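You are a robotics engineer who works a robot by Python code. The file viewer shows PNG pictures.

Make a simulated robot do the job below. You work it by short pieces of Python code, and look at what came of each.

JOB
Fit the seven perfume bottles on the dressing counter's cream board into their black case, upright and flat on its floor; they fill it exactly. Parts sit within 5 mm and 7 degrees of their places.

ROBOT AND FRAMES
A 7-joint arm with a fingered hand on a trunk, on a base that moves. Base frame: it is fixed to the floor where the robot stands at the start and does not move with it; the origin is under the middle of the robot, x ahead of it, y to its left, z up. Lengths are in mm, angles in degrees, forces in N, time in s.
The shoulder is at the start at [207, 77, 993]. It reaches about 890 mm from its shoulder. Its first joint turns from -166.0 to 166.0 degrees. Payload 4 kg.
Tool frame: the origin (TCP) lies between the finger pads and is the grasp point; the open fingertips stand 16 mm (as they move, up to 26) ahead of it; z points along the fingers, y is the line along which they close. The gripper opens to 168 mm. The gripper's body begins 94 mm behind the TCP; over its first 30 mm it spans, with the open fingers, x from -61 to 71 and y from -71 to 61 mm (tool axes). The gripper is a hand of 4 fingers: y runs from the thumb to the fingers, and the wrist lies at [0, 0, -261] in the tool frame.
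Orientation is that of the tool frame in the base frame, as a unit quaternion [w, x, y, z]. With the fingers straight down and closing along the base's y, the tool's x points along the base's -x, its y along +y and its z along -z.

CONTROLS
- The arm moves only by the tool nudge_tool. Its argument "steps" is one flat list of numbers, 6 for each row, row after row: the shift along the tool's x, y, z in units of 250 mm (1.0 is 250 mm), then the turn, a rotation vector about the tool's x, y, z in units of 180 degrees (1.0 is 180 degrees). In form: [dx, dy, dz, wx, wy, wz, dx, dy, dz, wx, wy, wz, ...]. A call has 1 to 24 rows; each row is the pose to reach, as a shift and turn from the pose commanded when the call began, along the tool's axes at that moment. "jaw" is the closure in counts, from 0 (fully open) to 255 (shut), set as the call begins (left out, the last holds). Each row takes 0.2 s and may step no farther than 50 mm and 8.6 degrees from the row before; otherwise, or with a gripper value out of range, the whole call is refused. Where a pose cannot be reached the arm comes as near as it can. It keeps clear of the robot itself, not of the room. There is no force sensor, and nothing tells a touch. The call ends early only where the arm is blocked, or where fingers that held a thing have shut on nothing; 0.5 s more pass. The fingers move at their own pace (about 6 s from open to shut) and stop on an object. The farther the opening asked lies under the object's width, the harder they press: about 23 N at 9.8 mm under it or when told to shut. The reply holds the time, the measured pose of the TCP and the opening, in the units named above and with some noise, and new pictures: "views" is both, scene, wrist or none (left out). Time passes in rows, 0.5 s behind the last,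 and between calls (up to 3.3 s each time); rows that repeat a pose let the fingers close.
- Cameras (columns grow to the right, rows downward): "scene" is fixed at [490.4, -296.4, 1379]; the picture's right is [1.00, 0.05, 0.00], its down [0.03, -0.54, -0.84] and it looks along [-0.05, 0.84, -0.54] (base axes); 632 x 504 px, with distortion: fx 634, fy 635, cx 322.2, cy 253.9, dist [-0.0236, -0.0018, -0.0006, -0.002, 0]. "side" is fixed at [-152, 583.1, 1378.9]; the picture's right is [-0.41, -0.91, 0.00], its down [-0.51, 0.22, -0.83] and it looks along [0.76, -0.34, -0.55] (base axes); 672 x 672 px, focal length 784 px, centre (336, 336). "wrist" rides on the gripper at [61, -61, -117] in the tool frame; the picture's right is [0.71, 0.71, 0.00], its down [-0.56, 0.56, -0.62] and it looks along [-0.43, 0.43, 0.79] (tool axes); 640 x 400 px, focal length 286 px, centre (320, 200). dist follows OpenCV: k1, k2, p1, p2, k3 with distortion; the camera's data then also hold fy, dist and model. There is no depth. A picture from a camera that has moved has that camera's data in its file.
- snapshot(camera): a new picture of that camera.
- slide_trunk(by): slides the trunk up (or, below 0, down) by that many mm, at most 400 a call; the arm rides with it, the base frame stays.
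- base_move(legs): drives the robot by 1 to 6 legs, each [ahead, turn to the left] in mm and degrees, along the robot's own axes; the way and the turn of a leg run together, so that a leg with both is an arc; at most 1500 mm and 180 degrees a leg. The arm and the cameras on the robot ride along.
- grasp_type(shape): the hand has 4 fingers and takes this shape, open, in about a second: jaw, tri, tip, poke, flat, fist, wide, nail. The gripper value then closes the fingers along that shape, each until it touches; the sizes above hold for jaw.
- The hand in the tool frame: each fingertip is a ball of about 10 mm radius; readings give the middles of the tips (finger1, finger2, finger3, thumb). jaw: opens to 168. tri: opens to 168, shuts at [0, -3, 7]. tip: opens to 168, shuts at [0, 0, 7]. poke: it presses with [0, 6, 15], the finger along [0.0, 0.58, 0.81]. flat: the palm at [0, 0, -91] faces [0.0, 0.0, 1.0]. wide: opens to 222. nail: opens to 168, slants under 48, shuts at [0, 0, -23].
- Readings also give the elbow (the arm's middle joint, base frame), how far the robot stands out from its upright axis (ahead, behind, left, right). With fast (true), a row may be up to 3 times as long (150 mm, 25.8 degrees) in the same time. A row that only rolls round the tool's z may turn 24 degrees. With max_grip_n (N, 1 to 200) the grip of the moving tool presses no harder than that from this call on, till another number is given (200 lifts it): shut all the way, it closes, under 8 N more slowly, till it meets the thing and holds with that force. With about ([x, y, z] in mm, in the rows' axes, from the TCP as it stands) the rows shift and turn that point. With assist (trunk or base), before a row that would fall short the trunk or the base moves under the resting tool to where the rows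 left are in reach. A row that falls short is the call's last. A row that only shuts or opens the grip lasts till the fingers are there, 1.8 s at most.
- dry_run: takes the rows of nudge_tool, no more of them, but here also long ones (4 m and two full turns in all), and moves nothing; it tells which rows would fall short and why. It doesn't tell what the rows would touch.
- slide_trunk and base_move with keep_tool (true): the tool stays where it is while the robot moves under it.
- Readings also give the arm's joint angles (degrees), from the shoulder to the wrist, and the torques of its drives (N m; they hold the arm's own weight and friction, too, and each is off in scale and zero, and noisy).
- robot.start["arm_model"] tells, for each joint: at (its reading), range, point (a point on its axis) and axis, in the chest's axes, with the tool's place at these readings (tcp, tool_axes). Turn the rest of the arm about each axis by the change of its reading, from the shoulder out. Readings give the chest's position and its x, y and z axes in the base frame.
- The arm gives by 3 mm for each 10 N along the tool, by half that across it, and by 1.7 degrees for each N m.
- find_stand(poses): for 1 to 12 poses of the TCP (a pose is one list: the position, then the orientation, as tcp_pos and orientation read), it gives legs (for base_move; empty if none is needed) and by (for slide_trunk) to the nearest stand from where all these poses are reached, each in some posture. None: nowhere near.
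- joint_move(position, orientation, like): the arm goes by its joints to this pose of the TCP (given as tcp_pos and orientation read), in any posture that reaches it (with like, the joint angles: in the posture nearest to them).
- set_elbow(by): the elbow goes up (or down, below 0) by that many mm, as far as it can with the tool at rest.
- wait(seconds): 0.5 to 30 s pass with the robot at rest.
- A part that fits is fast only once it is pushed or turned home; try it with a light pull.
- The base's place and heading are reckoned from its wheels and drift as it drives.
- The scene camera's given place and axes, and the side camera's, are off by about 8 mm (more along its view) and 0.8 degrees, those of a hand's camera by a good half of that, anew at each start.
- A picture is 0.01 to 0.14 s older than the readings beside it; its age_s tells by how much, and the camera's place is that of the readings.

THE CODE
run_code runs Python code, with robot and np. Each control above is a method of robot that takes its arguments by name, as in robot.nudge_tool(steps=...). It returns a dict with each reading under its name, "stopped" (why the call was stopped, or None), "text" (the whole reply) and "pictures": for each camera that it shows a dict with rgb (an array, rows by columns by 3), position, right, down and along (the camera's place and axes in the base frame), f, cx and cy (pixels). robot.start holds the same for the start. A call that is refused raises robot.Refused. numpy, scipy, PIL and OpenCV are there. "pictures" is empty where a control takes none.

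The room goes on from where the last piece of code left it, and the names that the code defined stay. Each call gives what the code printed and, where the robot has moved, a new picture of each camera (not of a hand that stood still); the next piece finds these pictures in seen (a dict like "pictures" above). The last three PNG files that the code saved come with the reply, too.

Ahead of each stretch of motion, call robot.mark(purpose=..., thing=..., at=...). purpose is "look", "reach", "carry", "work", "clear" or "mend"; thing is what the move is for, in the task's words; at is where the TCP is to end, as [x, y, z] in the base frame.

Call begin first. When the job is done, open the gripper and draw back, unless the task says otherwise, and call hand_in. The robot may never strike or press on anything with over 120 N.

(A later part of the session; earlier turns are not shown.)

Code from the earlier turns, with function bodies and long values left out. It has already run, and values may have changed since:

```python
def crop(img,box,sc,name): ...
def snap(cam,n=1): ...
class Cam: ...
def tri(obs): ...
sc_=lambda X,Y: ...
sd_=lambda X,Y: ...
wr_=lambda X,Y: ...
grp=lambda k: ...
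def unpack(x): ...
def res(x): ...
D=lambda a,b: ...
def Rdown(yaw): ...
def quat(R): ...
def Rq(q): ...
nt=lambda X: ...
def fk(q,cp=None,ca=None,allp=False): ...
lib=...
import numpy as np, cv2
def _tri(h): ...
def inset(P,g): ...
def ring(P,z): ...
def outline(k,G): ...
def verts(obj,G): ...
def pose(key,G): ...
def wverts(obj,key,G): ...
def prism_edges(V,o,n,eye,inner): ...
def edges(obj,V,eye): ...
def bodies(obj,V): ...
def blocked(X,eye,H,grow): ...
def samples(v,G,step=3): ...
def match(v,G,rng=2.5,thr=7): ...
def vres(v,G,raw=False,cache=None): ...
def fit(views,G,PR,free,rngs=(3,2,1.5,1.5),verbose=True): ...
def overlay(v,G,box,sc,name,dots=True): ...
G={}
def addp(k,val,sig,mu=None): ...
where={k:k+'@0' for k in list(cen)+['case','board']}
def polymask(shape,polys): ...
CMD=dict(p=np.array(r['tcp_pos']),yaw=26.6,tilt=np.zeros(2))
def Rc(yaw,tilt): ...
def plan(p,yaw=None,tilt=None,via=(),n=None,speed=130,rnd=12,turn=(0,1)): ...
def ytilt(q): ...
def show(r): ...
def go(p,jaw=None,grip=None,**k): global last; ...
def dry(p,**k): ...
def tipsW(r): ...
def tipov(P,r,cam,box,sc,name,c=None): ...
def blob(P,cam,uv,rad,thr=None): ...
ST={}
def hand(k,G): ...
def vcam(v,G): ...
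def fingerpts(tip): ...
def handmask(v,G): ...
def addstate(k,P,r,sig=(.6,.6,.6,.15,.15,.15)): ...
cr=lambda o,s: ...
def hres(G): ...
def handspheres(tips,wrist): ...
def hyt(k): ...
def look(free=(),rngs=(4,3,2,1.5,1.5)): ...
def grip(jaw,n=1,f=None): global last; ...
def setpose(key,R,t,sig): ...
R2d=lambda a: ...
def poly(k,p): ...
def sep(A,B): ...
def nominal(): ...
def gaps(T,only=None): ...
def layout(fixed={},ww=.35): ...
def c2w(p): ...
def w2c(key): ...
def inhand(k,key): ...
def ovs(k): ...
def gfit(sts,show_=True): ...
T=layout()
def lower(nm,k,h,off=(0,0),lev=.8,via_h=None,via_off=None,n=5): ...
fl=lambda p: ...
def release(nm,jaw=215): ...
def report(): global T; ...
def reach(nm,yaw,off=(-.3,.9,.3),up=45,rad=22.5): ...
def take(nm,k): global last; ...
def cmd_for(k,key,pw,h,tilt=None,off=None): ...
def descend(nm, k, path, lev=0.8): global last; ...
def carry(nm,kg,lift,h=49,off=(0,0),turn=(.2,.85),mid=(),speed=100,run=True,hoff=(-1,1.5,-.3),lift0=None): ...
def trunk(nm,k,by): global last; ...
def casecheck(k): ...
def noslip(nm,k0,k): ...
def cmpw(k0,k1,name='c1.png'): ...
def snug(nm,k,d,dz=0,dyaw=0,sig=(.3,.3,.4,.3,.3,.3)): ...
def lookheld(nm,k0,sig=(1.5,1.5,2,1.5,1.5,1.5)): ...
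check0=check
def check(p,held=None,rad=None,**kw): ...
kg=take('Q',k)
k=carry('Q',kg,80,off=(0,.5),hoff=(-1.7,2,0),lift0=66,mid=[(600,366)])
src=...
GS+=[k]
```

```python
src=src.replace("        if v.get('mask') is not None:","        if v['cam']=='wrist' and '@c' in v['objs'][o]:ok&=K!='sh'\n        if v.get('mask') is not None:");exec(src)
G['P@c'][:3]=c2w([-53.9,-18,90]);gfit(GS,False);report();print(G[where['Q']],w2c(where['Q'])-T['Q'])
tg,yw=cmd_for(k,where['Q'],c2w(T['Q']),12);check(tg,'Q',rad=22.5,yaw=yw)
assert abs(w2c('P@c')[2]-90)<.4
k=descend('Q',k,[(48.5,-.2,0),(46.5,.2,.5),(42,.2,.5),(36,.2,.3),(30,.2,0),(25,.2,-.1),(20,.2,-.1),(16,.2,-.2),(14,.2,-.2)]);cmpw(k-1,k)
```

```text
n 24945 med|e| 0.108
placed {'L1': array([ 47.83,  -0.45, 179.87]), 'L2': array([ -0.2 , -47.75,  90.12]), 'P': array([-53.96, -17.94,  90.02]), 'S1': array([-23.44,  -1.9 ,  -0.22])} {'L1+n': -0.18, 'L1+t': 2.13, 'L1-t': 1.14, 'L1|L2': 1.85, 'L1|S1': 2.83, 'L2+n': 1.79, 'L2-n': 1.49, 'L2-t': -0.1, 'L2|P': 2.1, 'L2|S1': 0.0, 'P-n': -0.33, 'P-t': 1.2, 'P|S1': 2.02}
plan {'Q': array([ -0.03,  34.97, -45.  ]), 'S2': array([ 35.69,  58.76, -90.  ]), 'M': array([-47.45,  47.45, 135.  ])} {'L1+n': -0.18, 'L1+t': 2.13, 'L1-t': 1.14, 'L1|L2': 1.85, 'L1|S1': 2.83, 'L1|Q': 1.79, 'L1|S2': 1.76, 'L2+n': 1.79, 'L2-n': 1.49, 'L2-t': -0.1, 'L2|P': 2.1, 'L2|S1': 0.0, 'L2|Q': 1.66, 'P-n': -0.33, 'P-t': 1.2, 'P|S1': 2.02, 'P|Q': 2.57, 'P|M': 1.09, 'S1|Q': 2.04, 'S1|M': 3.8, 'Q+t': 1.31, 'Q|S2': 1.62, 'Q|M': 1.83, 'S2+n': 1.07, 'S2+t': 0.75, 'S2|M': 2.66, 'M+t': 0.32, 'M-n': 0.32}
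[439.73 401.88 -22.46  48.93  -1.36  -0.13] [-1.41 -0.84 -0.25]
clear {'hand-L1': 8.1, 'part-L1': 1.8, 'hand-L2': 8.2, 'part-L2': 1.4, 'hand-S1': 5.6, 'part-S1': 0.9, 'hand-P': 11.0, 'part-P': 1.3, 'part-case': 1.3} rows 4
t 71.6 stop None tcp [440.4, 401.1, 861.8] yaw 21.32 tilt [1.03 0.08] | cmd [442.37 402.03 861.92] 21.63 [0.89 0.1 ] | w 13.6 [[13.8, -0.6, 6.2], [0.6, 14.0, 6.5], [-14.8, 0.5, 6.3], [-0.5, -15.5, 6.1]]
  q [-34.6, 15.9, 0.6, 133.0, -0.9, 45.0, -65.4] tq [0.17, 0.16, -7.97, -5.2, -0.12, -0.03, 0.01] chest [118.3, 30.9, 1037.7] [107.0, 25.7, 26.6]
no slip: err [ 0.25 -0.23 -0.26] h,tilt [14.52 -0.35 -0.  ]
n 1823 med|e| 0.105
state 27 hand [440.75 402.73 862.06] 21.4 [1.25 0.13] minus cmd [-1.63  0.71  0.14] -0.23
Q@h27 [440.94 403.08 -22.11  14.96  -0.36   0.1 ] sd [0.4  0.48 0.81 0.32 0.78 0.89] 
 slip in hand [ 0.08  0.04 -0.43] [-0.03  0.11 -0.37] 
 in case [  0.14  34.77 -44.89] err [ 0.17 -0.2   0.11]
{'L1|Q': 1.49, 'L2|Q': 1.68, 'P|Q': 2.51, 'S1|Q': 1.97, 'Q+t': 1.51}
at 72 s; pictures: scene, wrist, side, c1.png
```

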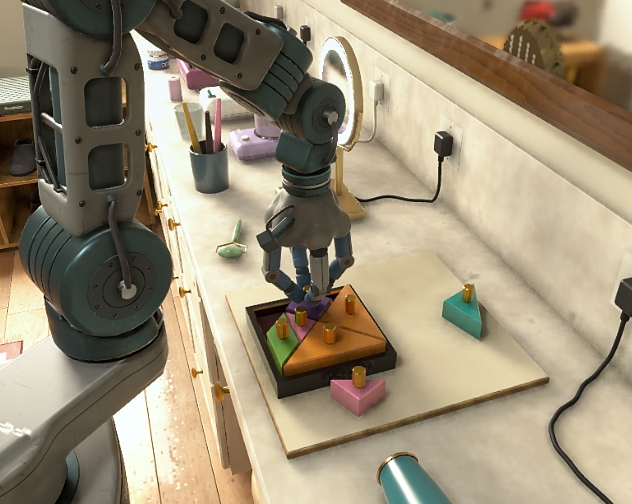

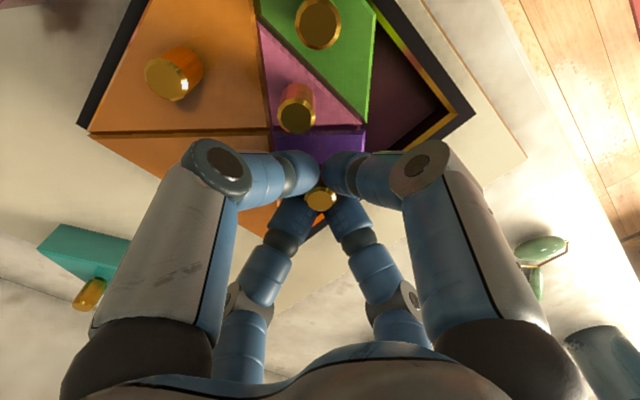

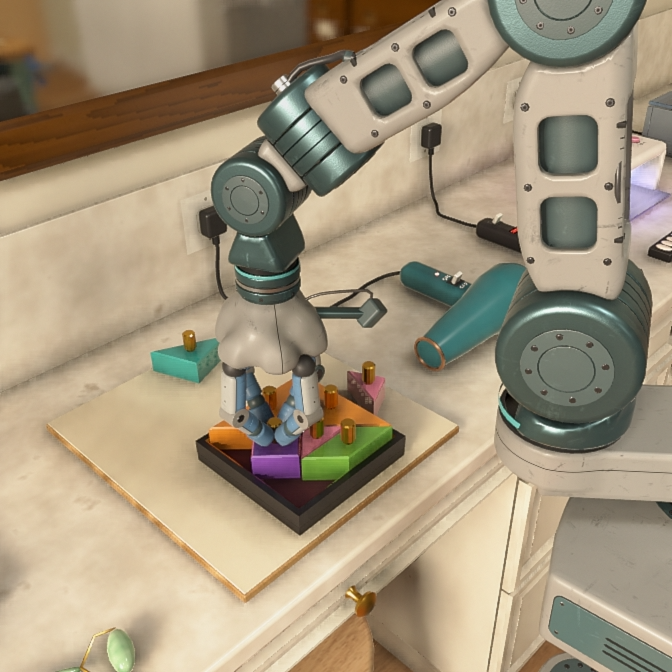

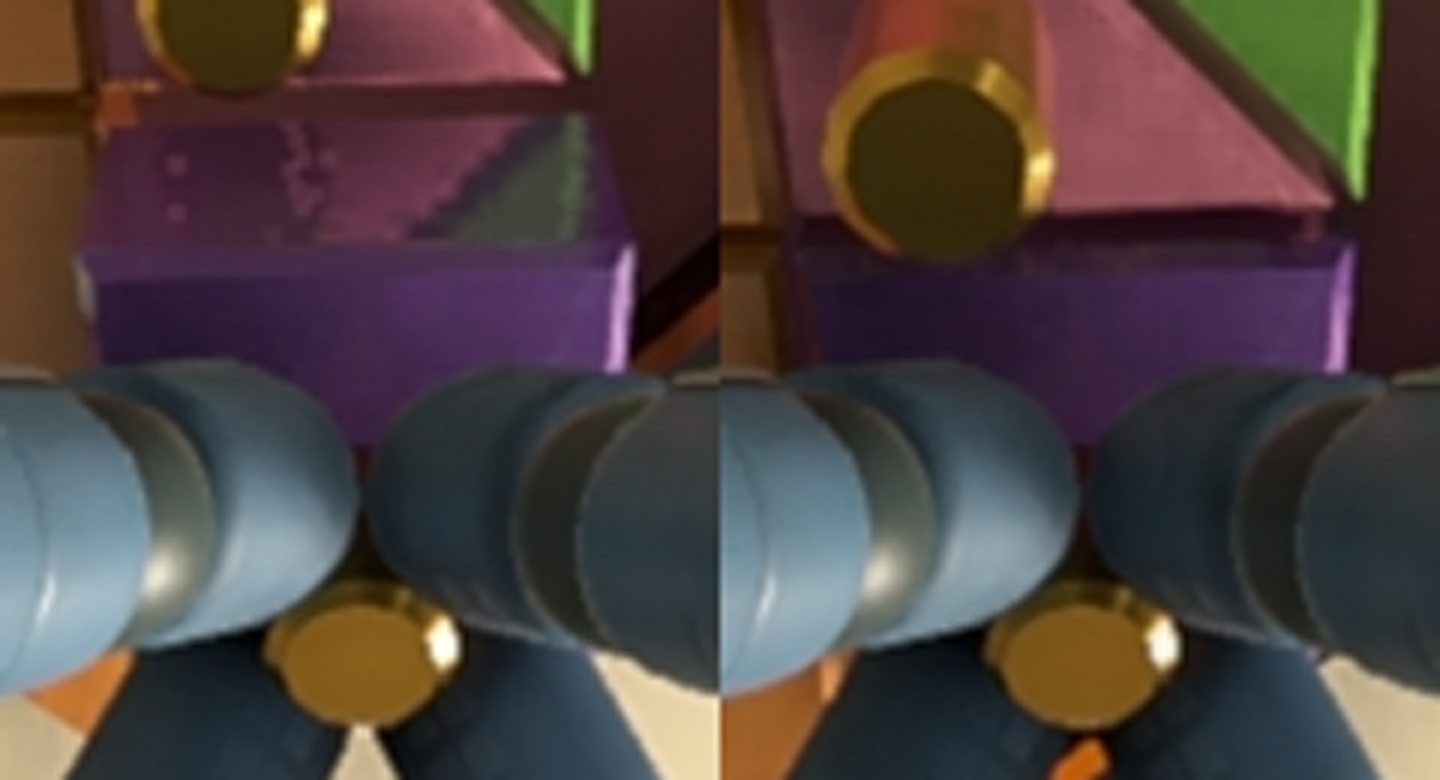

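```python
k=snug('Q',k,(0,-.6),dz=-3.1)
assert G[where['Q']][3]<13 and np.abs(w2c(where['Q'])-T['Q']).max()<1.9
release('Q')
k=reach('S2',-4,off=(-1.7,1.6,.3),up=48);ovs(k)
```

```text
t 73.1 stop None tcp [441.7, 402.5, 860.1] yaw 21.56 tilt [ 1.19 -0.12] | cmd [442.61 401.47 858.82] 21.63 [0.89 0.1 ] | w 13.1 [[13.8, -0.6, 6.2], [0.6, 14.0, 6.5], [-14.8, 0.5, 6.3], [-0.5, -15.5, 6.1]]
  q [-34.5, 15.9, 0.9, 133.2, -0.9, 44.4, -65.6] tq [0.87, 0.41, -6.87, -4.9, 0.07, 0.18, 0.01] chest [118.1, 30.8, 1037.8] [107.0, 25.7, 26.6]
no slip: err [ 0.49 -0.7   0.15] h,tilt [12.42 -0.34  0.05]
n 1824 med|e| 0.107
state 28 hand [441.18 402.38 859.53] 21.44 [1.27 0.07] minus cmd [-1.42  0.9   0.71] -0.19
Q@h28 [441.43 402.82 -22.03  12.18  -0.32   0.03] sd [0.18 0.21 0.35 0.22 0.28 0.28] 
 slip in hand [-0.03  0.06  0.25] [-0.01 -0.02 -0.04] 
 in case [  0.49  34.33 -44.81] err [ 0.52 -0.63  0.19]
t 74.2 stop None tcp [441.7, 402.8, 858.6] yaw 21.32 tilt [1.15 0.1 ] | cmd [442.61 401.47 858.82] 21.63 [0.89 0.1 ] | w 28.7 [[21.9, 0.4, 6.0], [0.1, 23.2, 6.3], [-23.0, -0.4, 5.9], [0.1, -23.3, 6.9]]
  q [-34.5, 15.9, 1.1, 133.4, -0.9, 44.1, -65.5] tq [0.3, 0.33, -7.78, -4.93, -0.21, 0.03, 0.0] chest [118.2, 30.8, 1037.7] [107.0, 25.7, 26.6]
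clear {'hand-L1': 7.1, 'hand-L2': 6.9, 'hand-S1': 5.5, 'hand-S2': 4.0, 'hand-Q': 4.2, 'hand-P': 11.2, 'hand-case': 11.8} rows 14
t 77.4 stop None tcp [510.7, 261.7, 847.6] yaw -3.90 tilt [-0.11  0.12] | cmd [512.29 260.91 848.8 ] -4.0 [-0.2  0. ] | w 28.6 [[21.9, 0.4, 6.0], [0.1, 23.2, 6.3], [-23.0, -0.4, 5.9], [0.1, -23.3, 6.9]]
  q [-20.3, 26.6, -3.3, 140.8, 0.1, 42.0, -65.8] tq [-0.45, 0.35, -6.53, -4.62, -0.07, 0.0, 0.07] chest [118.2, 30.8, 1037.8] [107.0, 25.7, 26.6]
n 1738 med|e| 0.114
state 29 hand [510.4  262.74 848.41] -3.93 [0.01 0.07] minus cmd [-1.89  1.83 -0.38] 0.07 e [ 0.18  0.4   0.19  0.13 -0.09 -0.01] cam-derived [509.74 262.98 848.84]
cap minus hand [ 0.19 -0.23]
placed {'L1': array([ 47.76,  -0.5 , 179.93]), 'L2': array([ -0.28, -47.79,  90.25]), 'P': array([-53.7 , -18.28,  90.08]), 'S1': array([-23.51,  -1.97,   0.07]), 'Q': array([  0.59,  34.38, -44.54])} {'L1+n': -0.05, 'L1+t': 2.16, 'L1-t': 1.11, 'L1|L2': 1.77, 'L1|S1': 2.74, 'L1|Q': 0.76, 'L2+n': 1.82, 'L2-n': 1.45, 'L2-t': -0.29, 'L2|P': 1.69, 'L2|S1': -0.02, 'L2|Q': 2.04, 'P-n': -0.09, 'P-t': 0.85, 'P|S1': 1.83, 'P|Q': 2.76, 'S1|Q': 2.14, 'Q+t': 1.9}
plan {'S2': array([ 35.81,  58.84, -90.  ]), 'M': array([-47.29,  47.29, 135.  ])} {'L1+n': -0.05, 'L1+t': 2.16, 'L1-t': 1.11, 'L1|L2': 1.77, 'L1|S1': 2.74, 'L1|Q': 0.76, 'L1|S2': 1.7, 'L2+n': 1.82, 'L2-n': 1.45, 'L2-t': -0.29, 'L2|P': 1.69, 'L2|S1': -0.02, 'L2|Q': 2.04, 'P-n': -0.09, 'P-t': 0.85, 'P|S1': 1.83, 'P|Q': 2.76, 'P|M': 1.24, 'S1|Q': 2.14, 'S1|M': 3.51, 'Q+t': 1.9, 'Q|S2': 1.54, 'Q|M': 2.28, 'S2+n': 0.96, 'S2+t': 0.68, 'S2|M': 2.47, 'M+t': 0.48, 'M-n': 0.48}
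at 77 s; pictures: scene, wrist, side, c1.png, c2.png, c3.png
```

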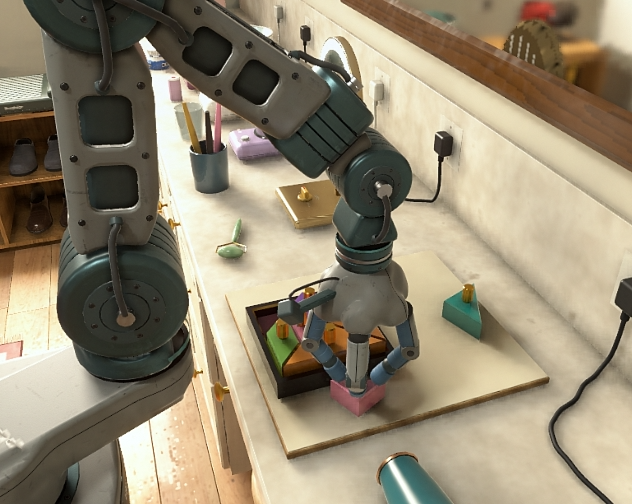

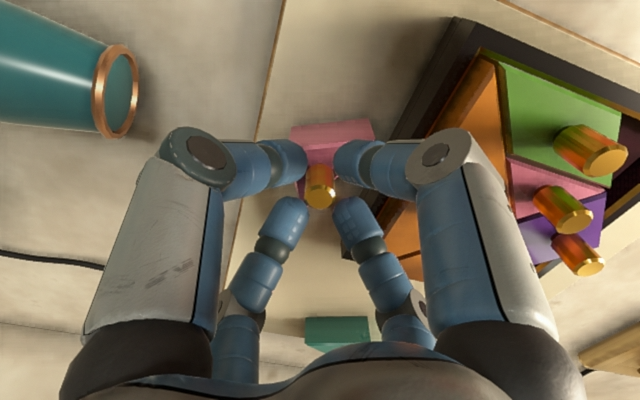

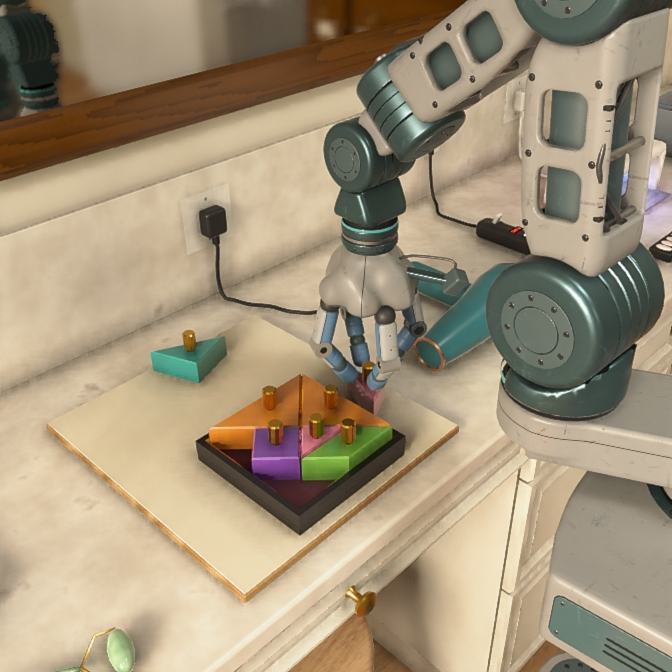

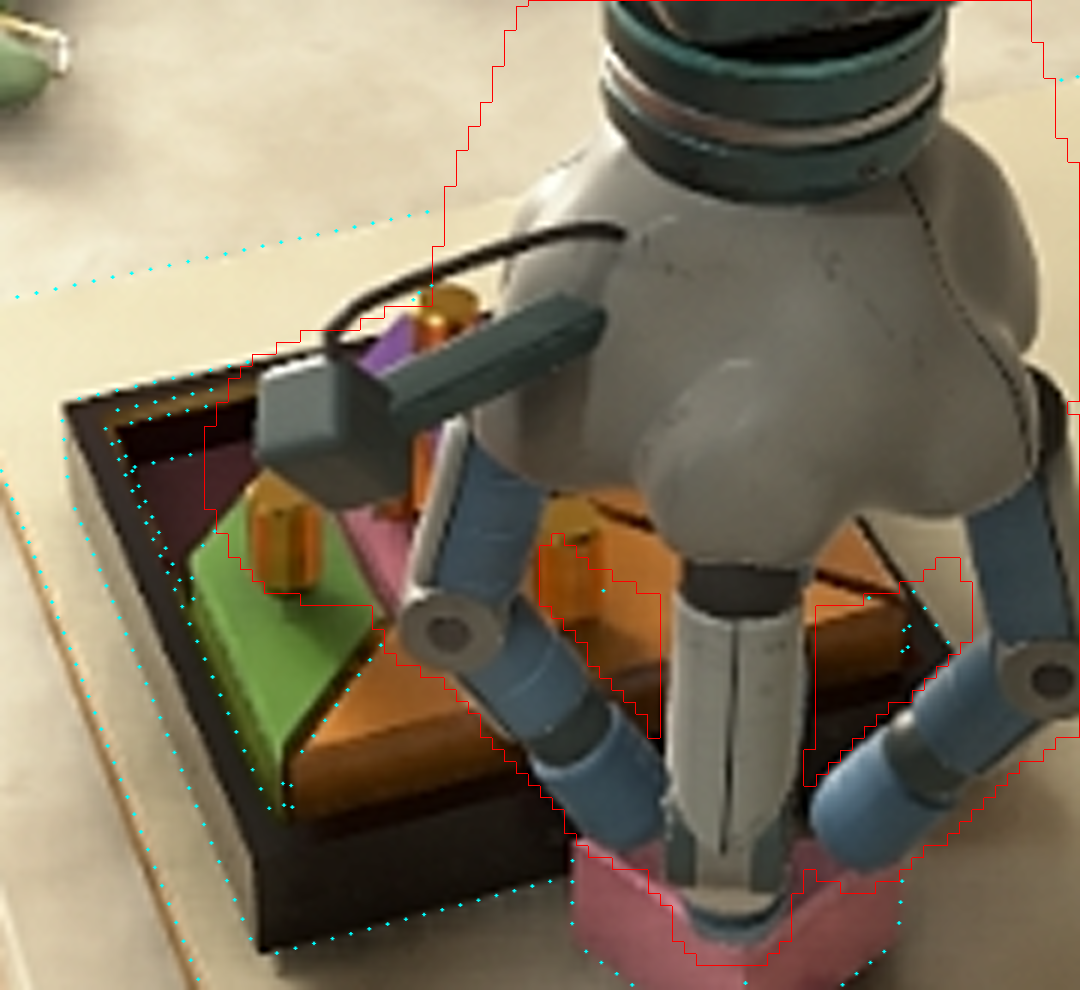

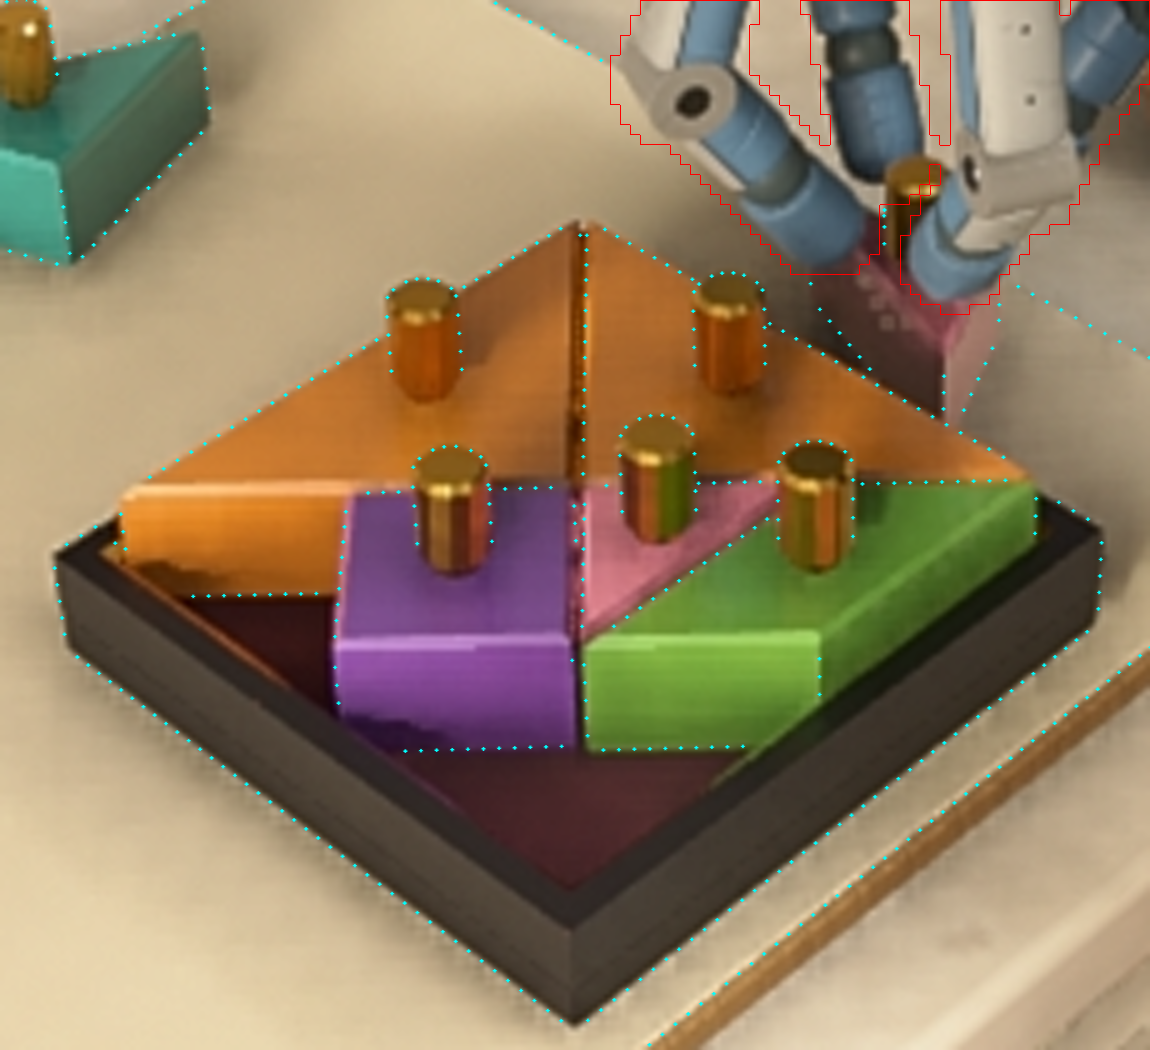

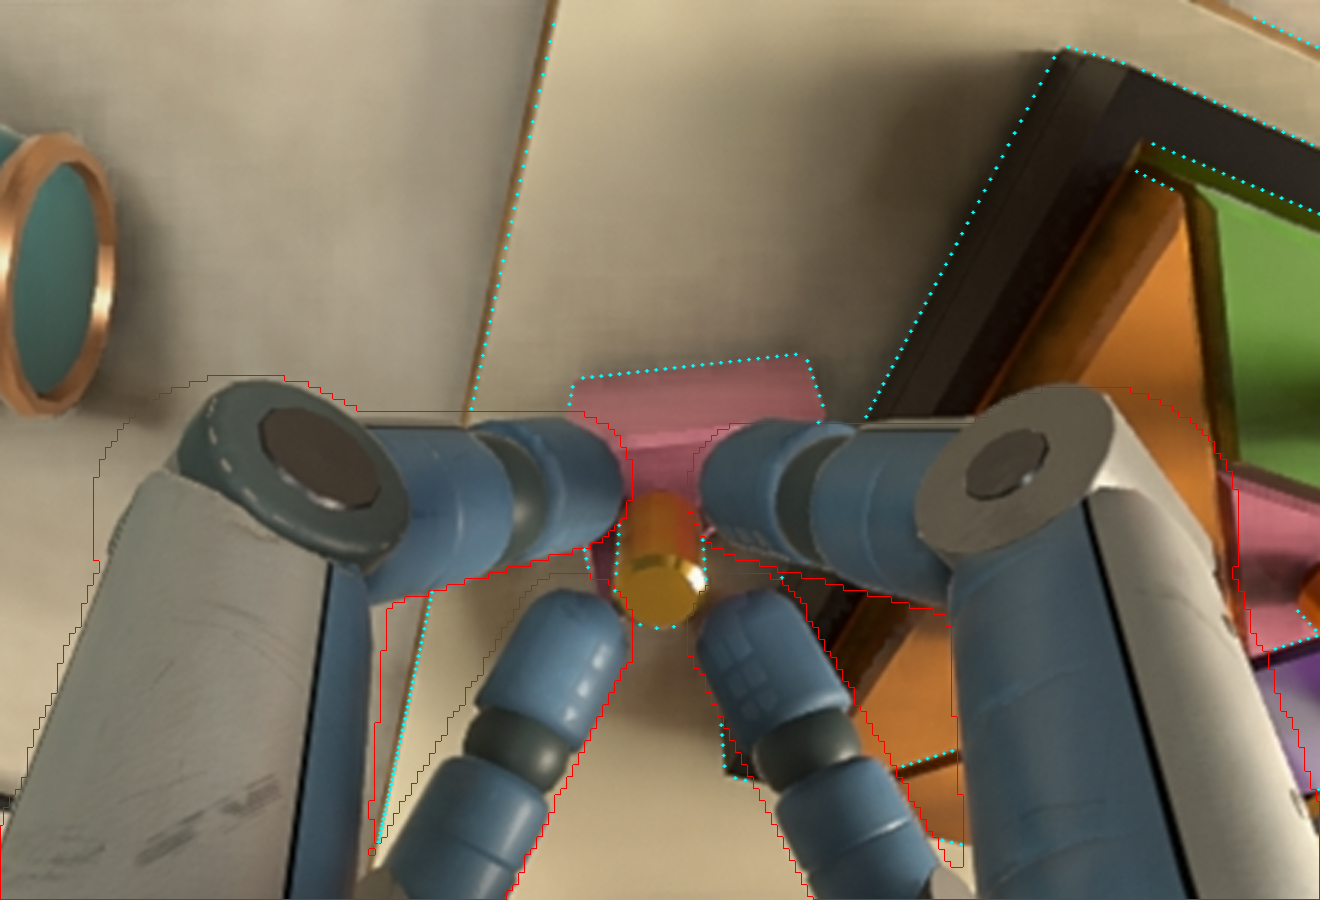

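```python
GS+=[k];gfit(GS,False);report()
kg=take('S2',k)
k=carry('S2',kg,82,off=(0,1),hoff=(-1.3,1.1,0),speed=90)
GS+=[k];gfit(GS,False);report();print(G[where['S2']],w2c(where['S2'])-T['S2'])
```

```text
n 26667 med|e| 0.108
placed {'L1': array([ 47.88,  -0.47, 179.89]), 'L2': array([ -0.17, -47.8 ,  90.15]), 'P': array([-53.82, -18.07,  90.  ]), 'S1': array([-23.51,  -1.92,  -0.  ]), 'Q': array([  0.59,  34.47, -44.55])} {'L1+n': -0.19, 'L1+t': 2.15, 'L1-t': 1.14, 'L1|L2': 1.86, 'L1|S1': 2.83, 'L1|Q': 0.86, 'L2+n': 1.76, 'L2-n': 1.53, 'L2-t': -0.15, 'L2|P': 1.96, 'L2|S1': 0.11, 'L2|Q': 1.95, 'P-n': -0.15, 'P-t': 1.11, 'P|S1': 1.96, 'P|Q': 2.82, 'S1|Q': 2.11, 'Q+t': 1.82}
plan {'S2': array([ 35.87,  58.86, -90.  ]), 'M': array([-47.36,  47.36, 135.  ])} {'L1+n': -0.19, 'L1+t': 2.15, 'L1-t': 1.14, 'L1|L2': 1.86, 'L1|S1': 2.83, 'L1|Q': 0.86, 'L1|S2': 1.73, 'L2+n': 1.76, 'L2-n': 1.53, 'L2-t': -0.15, 'L2|P': 1.96, 'L2|S1': 0.11, 'L2|Q': 1.95, 'P-n': -0.15, 'P-t': 1.11, 'P|S1': 1.96, 'P|Q': 2.82, 'P|M': 1.18, 'S1|Q': 2.11, 'S1|M': 3.59, 'Q+t': 1.82, 'Q|S2': 1.52, 'Q|M': 2.31, 'S2+n': 0.91, 'S2+t': 0.68, 'S2|M': 2.6, 'M+t': 0.42, 'M-n': 0.42}
t 79.0 stop None tcp [510.7, 261.8, 847.6] yaw -3.90 tilt [-0.11  0.12] | cmd [512.29 260.91 848.8 ] -4.0 [-0.2  0. ] | w 14.4 [[13.9, -0.2, 6.0], [0.2, 14.7, 5.8], [-14.9, -1.1, 6.1], [0.2, -13.7, 5.5]]
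  q [-20.4, 26.7, -3.3, 140.8, 0.1, 41.9, -65.8] tq [-0.03, 0.21, -6.54, -5.01, -0.08, 0.06, 0.02] chest [118.3, 30.8, 1037.8] [107.0, 25.7, 26.6]
n 1717 med|e| 0.121
state 30 hand [510.39 262.8  848.5 ] -3.93 [-0.04  0.04] minus cmd [-1.89  1.89 -0.29] 0.07 e [ 0.16  0.4   0.32  0.08 -0.11 -0.  ] cam-derived [509.78 262.99 848.76]
[510.97 263.11 -85.57   0.92   0.47  -0.25] [ 0.38  0.67  1.61  0.92  0.47 -0.25]
[465.04 438.44 896.58] 14.350035505777441
clear {'part-L1': 7.3, 'part-L2': 14.3, 'part-Q': 6.8} rows 19
floor: every row is in reach
t 83.3 stop None tcp [462.9, 438.8, 896.9] yaw 14.25 tilt [-0.  0.] | cmd [465.04 438.44 896.58] 14.35 [-0.2  0. ] | w 14.5 [[13.9, -0.2, 6.0], [0.2, 14.7, 5.8], [-14.8, 0.7, 5.4], [0.4, -13.5, 4.9]]
  q [-35.8, 14.7, 5.3, 119.0, 0.4, 55.0, -57.0] tq [0.45, 0.33, -9.5, -5.7, -0.07, 0.07, -0.01] chest [118.2, 30.9, 1037.5] [107.0, 25.7, 26.6]
no slip: err [-1.42  1.61 -0.06] h,tilt [49.17  0.67 -0.01]
n 1723 med|e| 0.109
state 31 hand [462.28 439.42 896.77] 14.37 [0.09 0.12] minus cmd [-2.76  0.98  0.19] 0.02
S2@h31 [462.95 439.88 -67.08  48.76   0.2   -0.29] sd [0.18 0.13 0.24 0.19 0.51 0.5 ] 
 slip in hand [-0.26 -0.23  0.43] [ 0.53 -0.17 -0.2 ] 
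 in case [ 34.73  60.2  -89.86] err [-1.14  1.34  0.14]
n 28387 med|e| 0.108
placed {'L1': array([ 47.89,  -0.48, 179.9 ]), 'L2': array([ -0.19, -47.8 ,  90.13]), 'P': array([-53.84, -18.07,  89.99]), 'S1': array([-23.53,  -1.94,   0.08]), 'Q': array([  0.55,  34.41, -44.61])} {'L1+n': -0.19, 'L1+t': 2.17, 'L1-t': 1.13, 'L1|L2': 1.89, 'L1|S1': 2.83, 'L1|Q': 0.88, 'L2+n': 1.79, 'L2-n': 1.52, 'L2-t': -0.14, 'L2|P': 1.97, 'L2|S1': 0.13, 'L2|Q': 1.87, 'P-n': -0.18, 'P-t': 1.13, 'P|S1': 1.9, 'P|Q': 2.78, 'S1|Q': 2.13, 'Q+t': 1.87}
plan {'S2': array([ 35.82,  58.83, -90.  ]), 'M': array([-47.37,  47.37, 135.  ])} {'L1+n': -0.19, 'L1+t': 2.17, 'L1-t': 1.13, 'L1|L2': 1.89, 'L1|S1': 2.83, 'L1|Q': 0.88, 'L1|S2': 1.75, 'L2+n': 1.79, 'L2-n': 1.52, 'L2-t': -0.14, 'L2|P': 1.97, 'L2|S1': 0.13, 'L2|Q': 1.87, 'P-n': -0.18, 'P-t': 1.13, 'P|S1': 1.9, 'P|Q': 2.78, 'P|M': 1.18, 'S1|Q': 2.13, 'S1|M': 3.57, 'Q+t': 1.87, 'Q|S2': 1.55, 'Q|M': 2.35, 'S2+n': 0.95, 'S2+t': 0.7, 'S2|M': 2.58, 'M+t': 0.42, 'M-n': 0.42}
[462.95 439.87 -67.1   48.74   0.22  -0.29] [-1.11  1.36  0.13]
at 83 s; pictures: scene, wrist, side, c1.png, c2.png, c3.png
```

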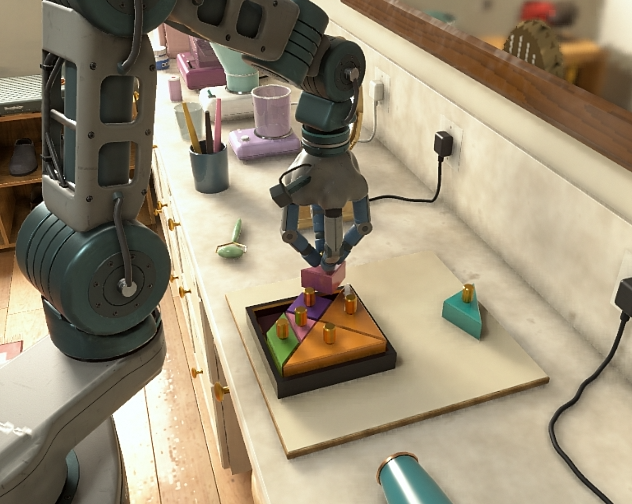

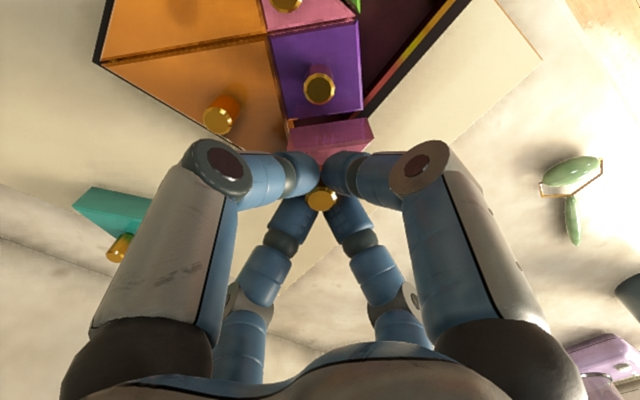

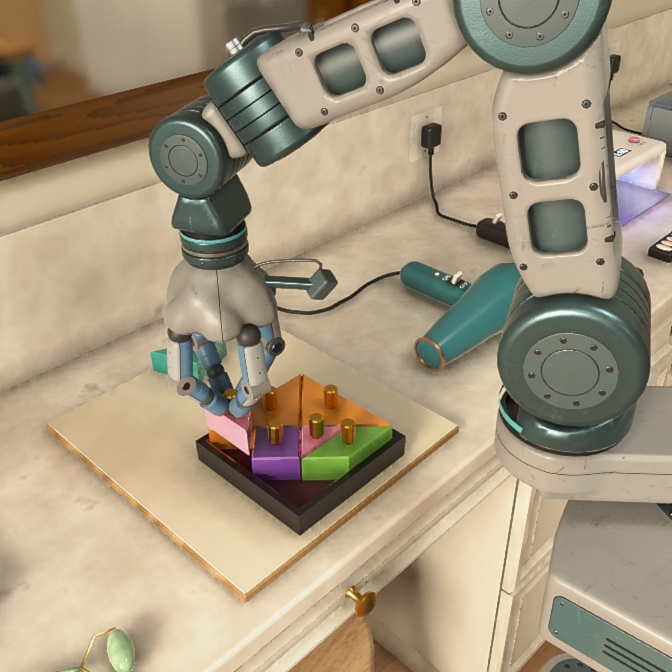

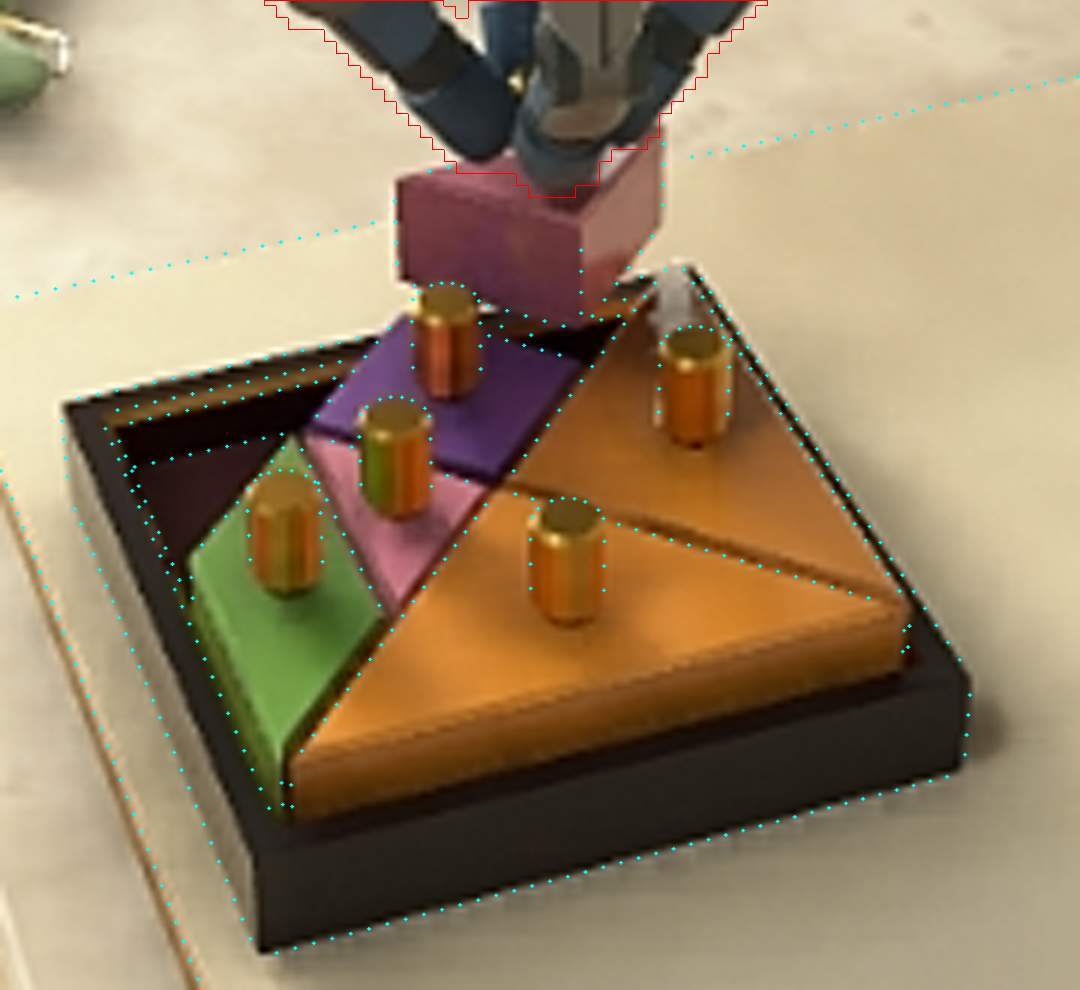

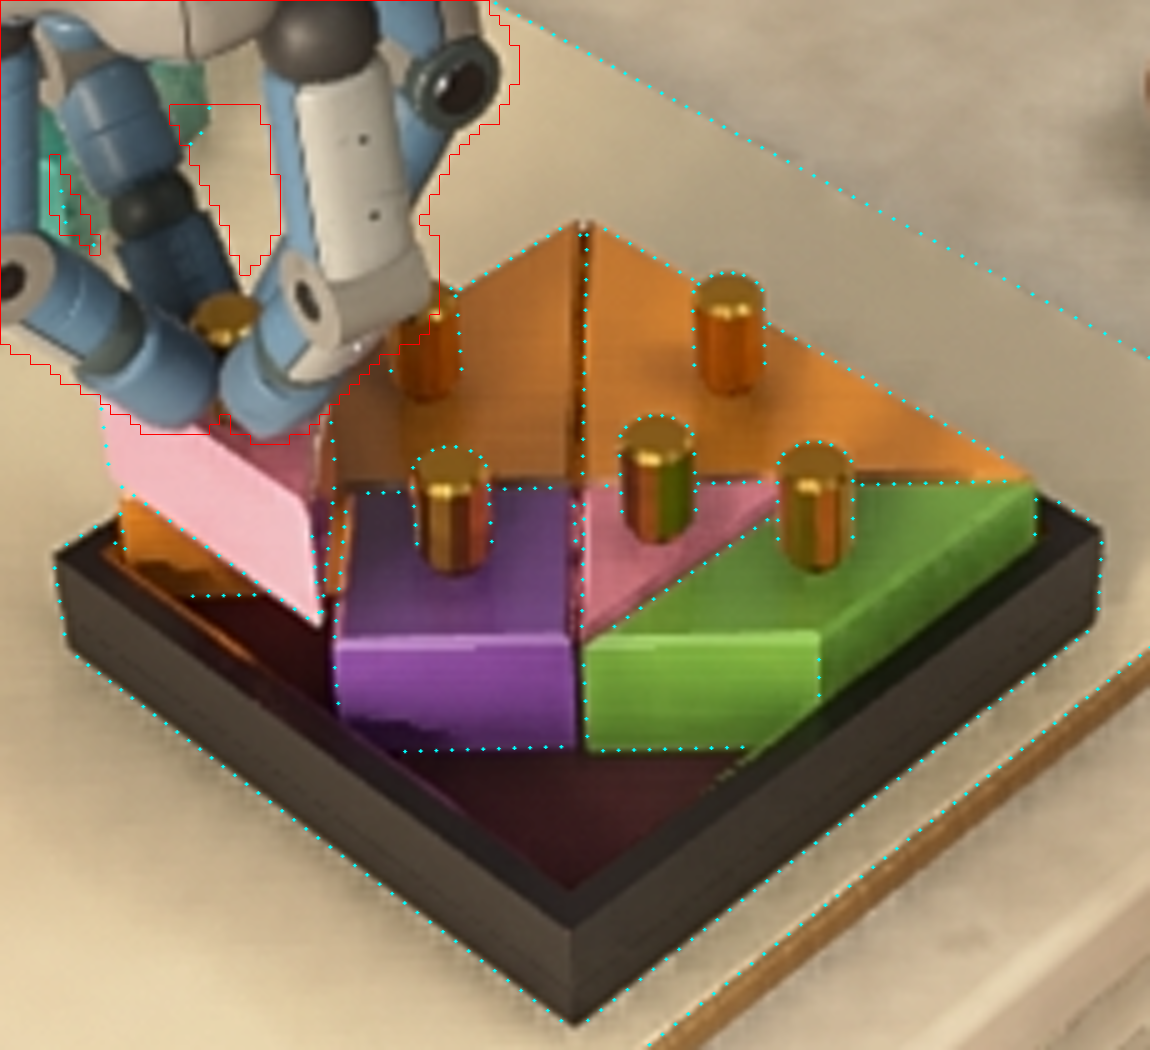

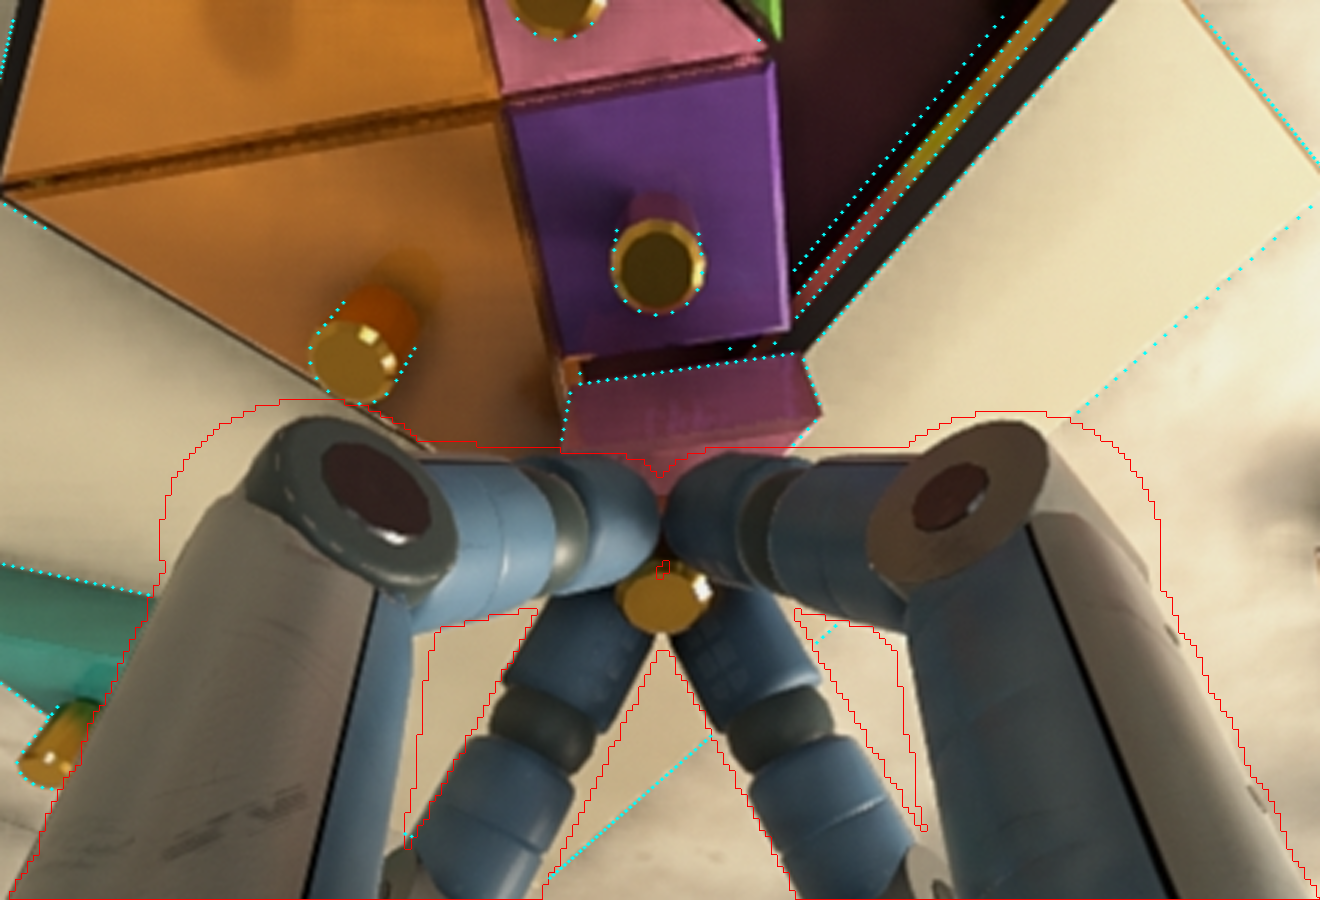

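```python
tg,yw=cmd_for(k,where['S2'],c2w(T['S2']),12);check(tg,'S2',rad=22.5,yaw=yw)
k=descend('S2',k,[(48.3,-.6,1),(46.5,-.1,.6),(42,-.1,.4),(36,-.1,0),(30,-.2,-.4),(25,-.2,-.4),(20,-.2,-.4),(16,-.2,-.4),(13.5,-.2,-.4)]);cmpw(k-1,k)
```

```text
clear {'hand-L1': 5.1, 'part-L1': 1.8, 'hand-Q': 5.2, 'part-Q': 1.5, 'part-case': 0.2} rows 4
t 85.4 stop None tcp [464.9, 437.0, 861.3] yaw 14.25 tilt [-0.  0.] | cmd [466.56 437.17 861.34] 14.22 [-0.2  0. ] | w 14.5 [[13.9, -0.2, 6.0], [0.2, 14.7, 5.8], [-14.8, 0.7, 5.4], [0.4, -13.5, 4.9]]
  q [-35.3, 14.5, 9.4, 122.0, 0.3, 48.0, -57.2] tq [0.31, 0.36, -9.85, -5.19, -0.09, 0.01, 0.0] chest [118.2, 30.9, 1037.5] [107.0, 25.7, 26.6]
no slip: err [ 0.14 -1.05  0.18] h,tilt [13.46  0.21 -0.25]
n 1656 med|e| 0.114
state 32 hand [464.39 437.64 861.51] 14.41 [0.11 0.15] minus cmd [-2.18  0.46  0.17] 0.18
S2@h32 [465.12 438.59 -67.4   13.47   0.06  -0.22] sd [0.71 0.47 0.66 0.85 0.92 1.  ] 
 slip in hand [-0.21  0.43 -0.01] [0.14 0.07 0.36] 
 in case [ 36.23  58.16 -90.17] err [ 0.4  -0.66 -0.17]
{'L1|S2': 0.99, 'Q|S2': 1.32, 'S2+n': 0.51, 'S2+t': 1.26}
at 85 s; pictures: scene, wrist, side, c1.png
```

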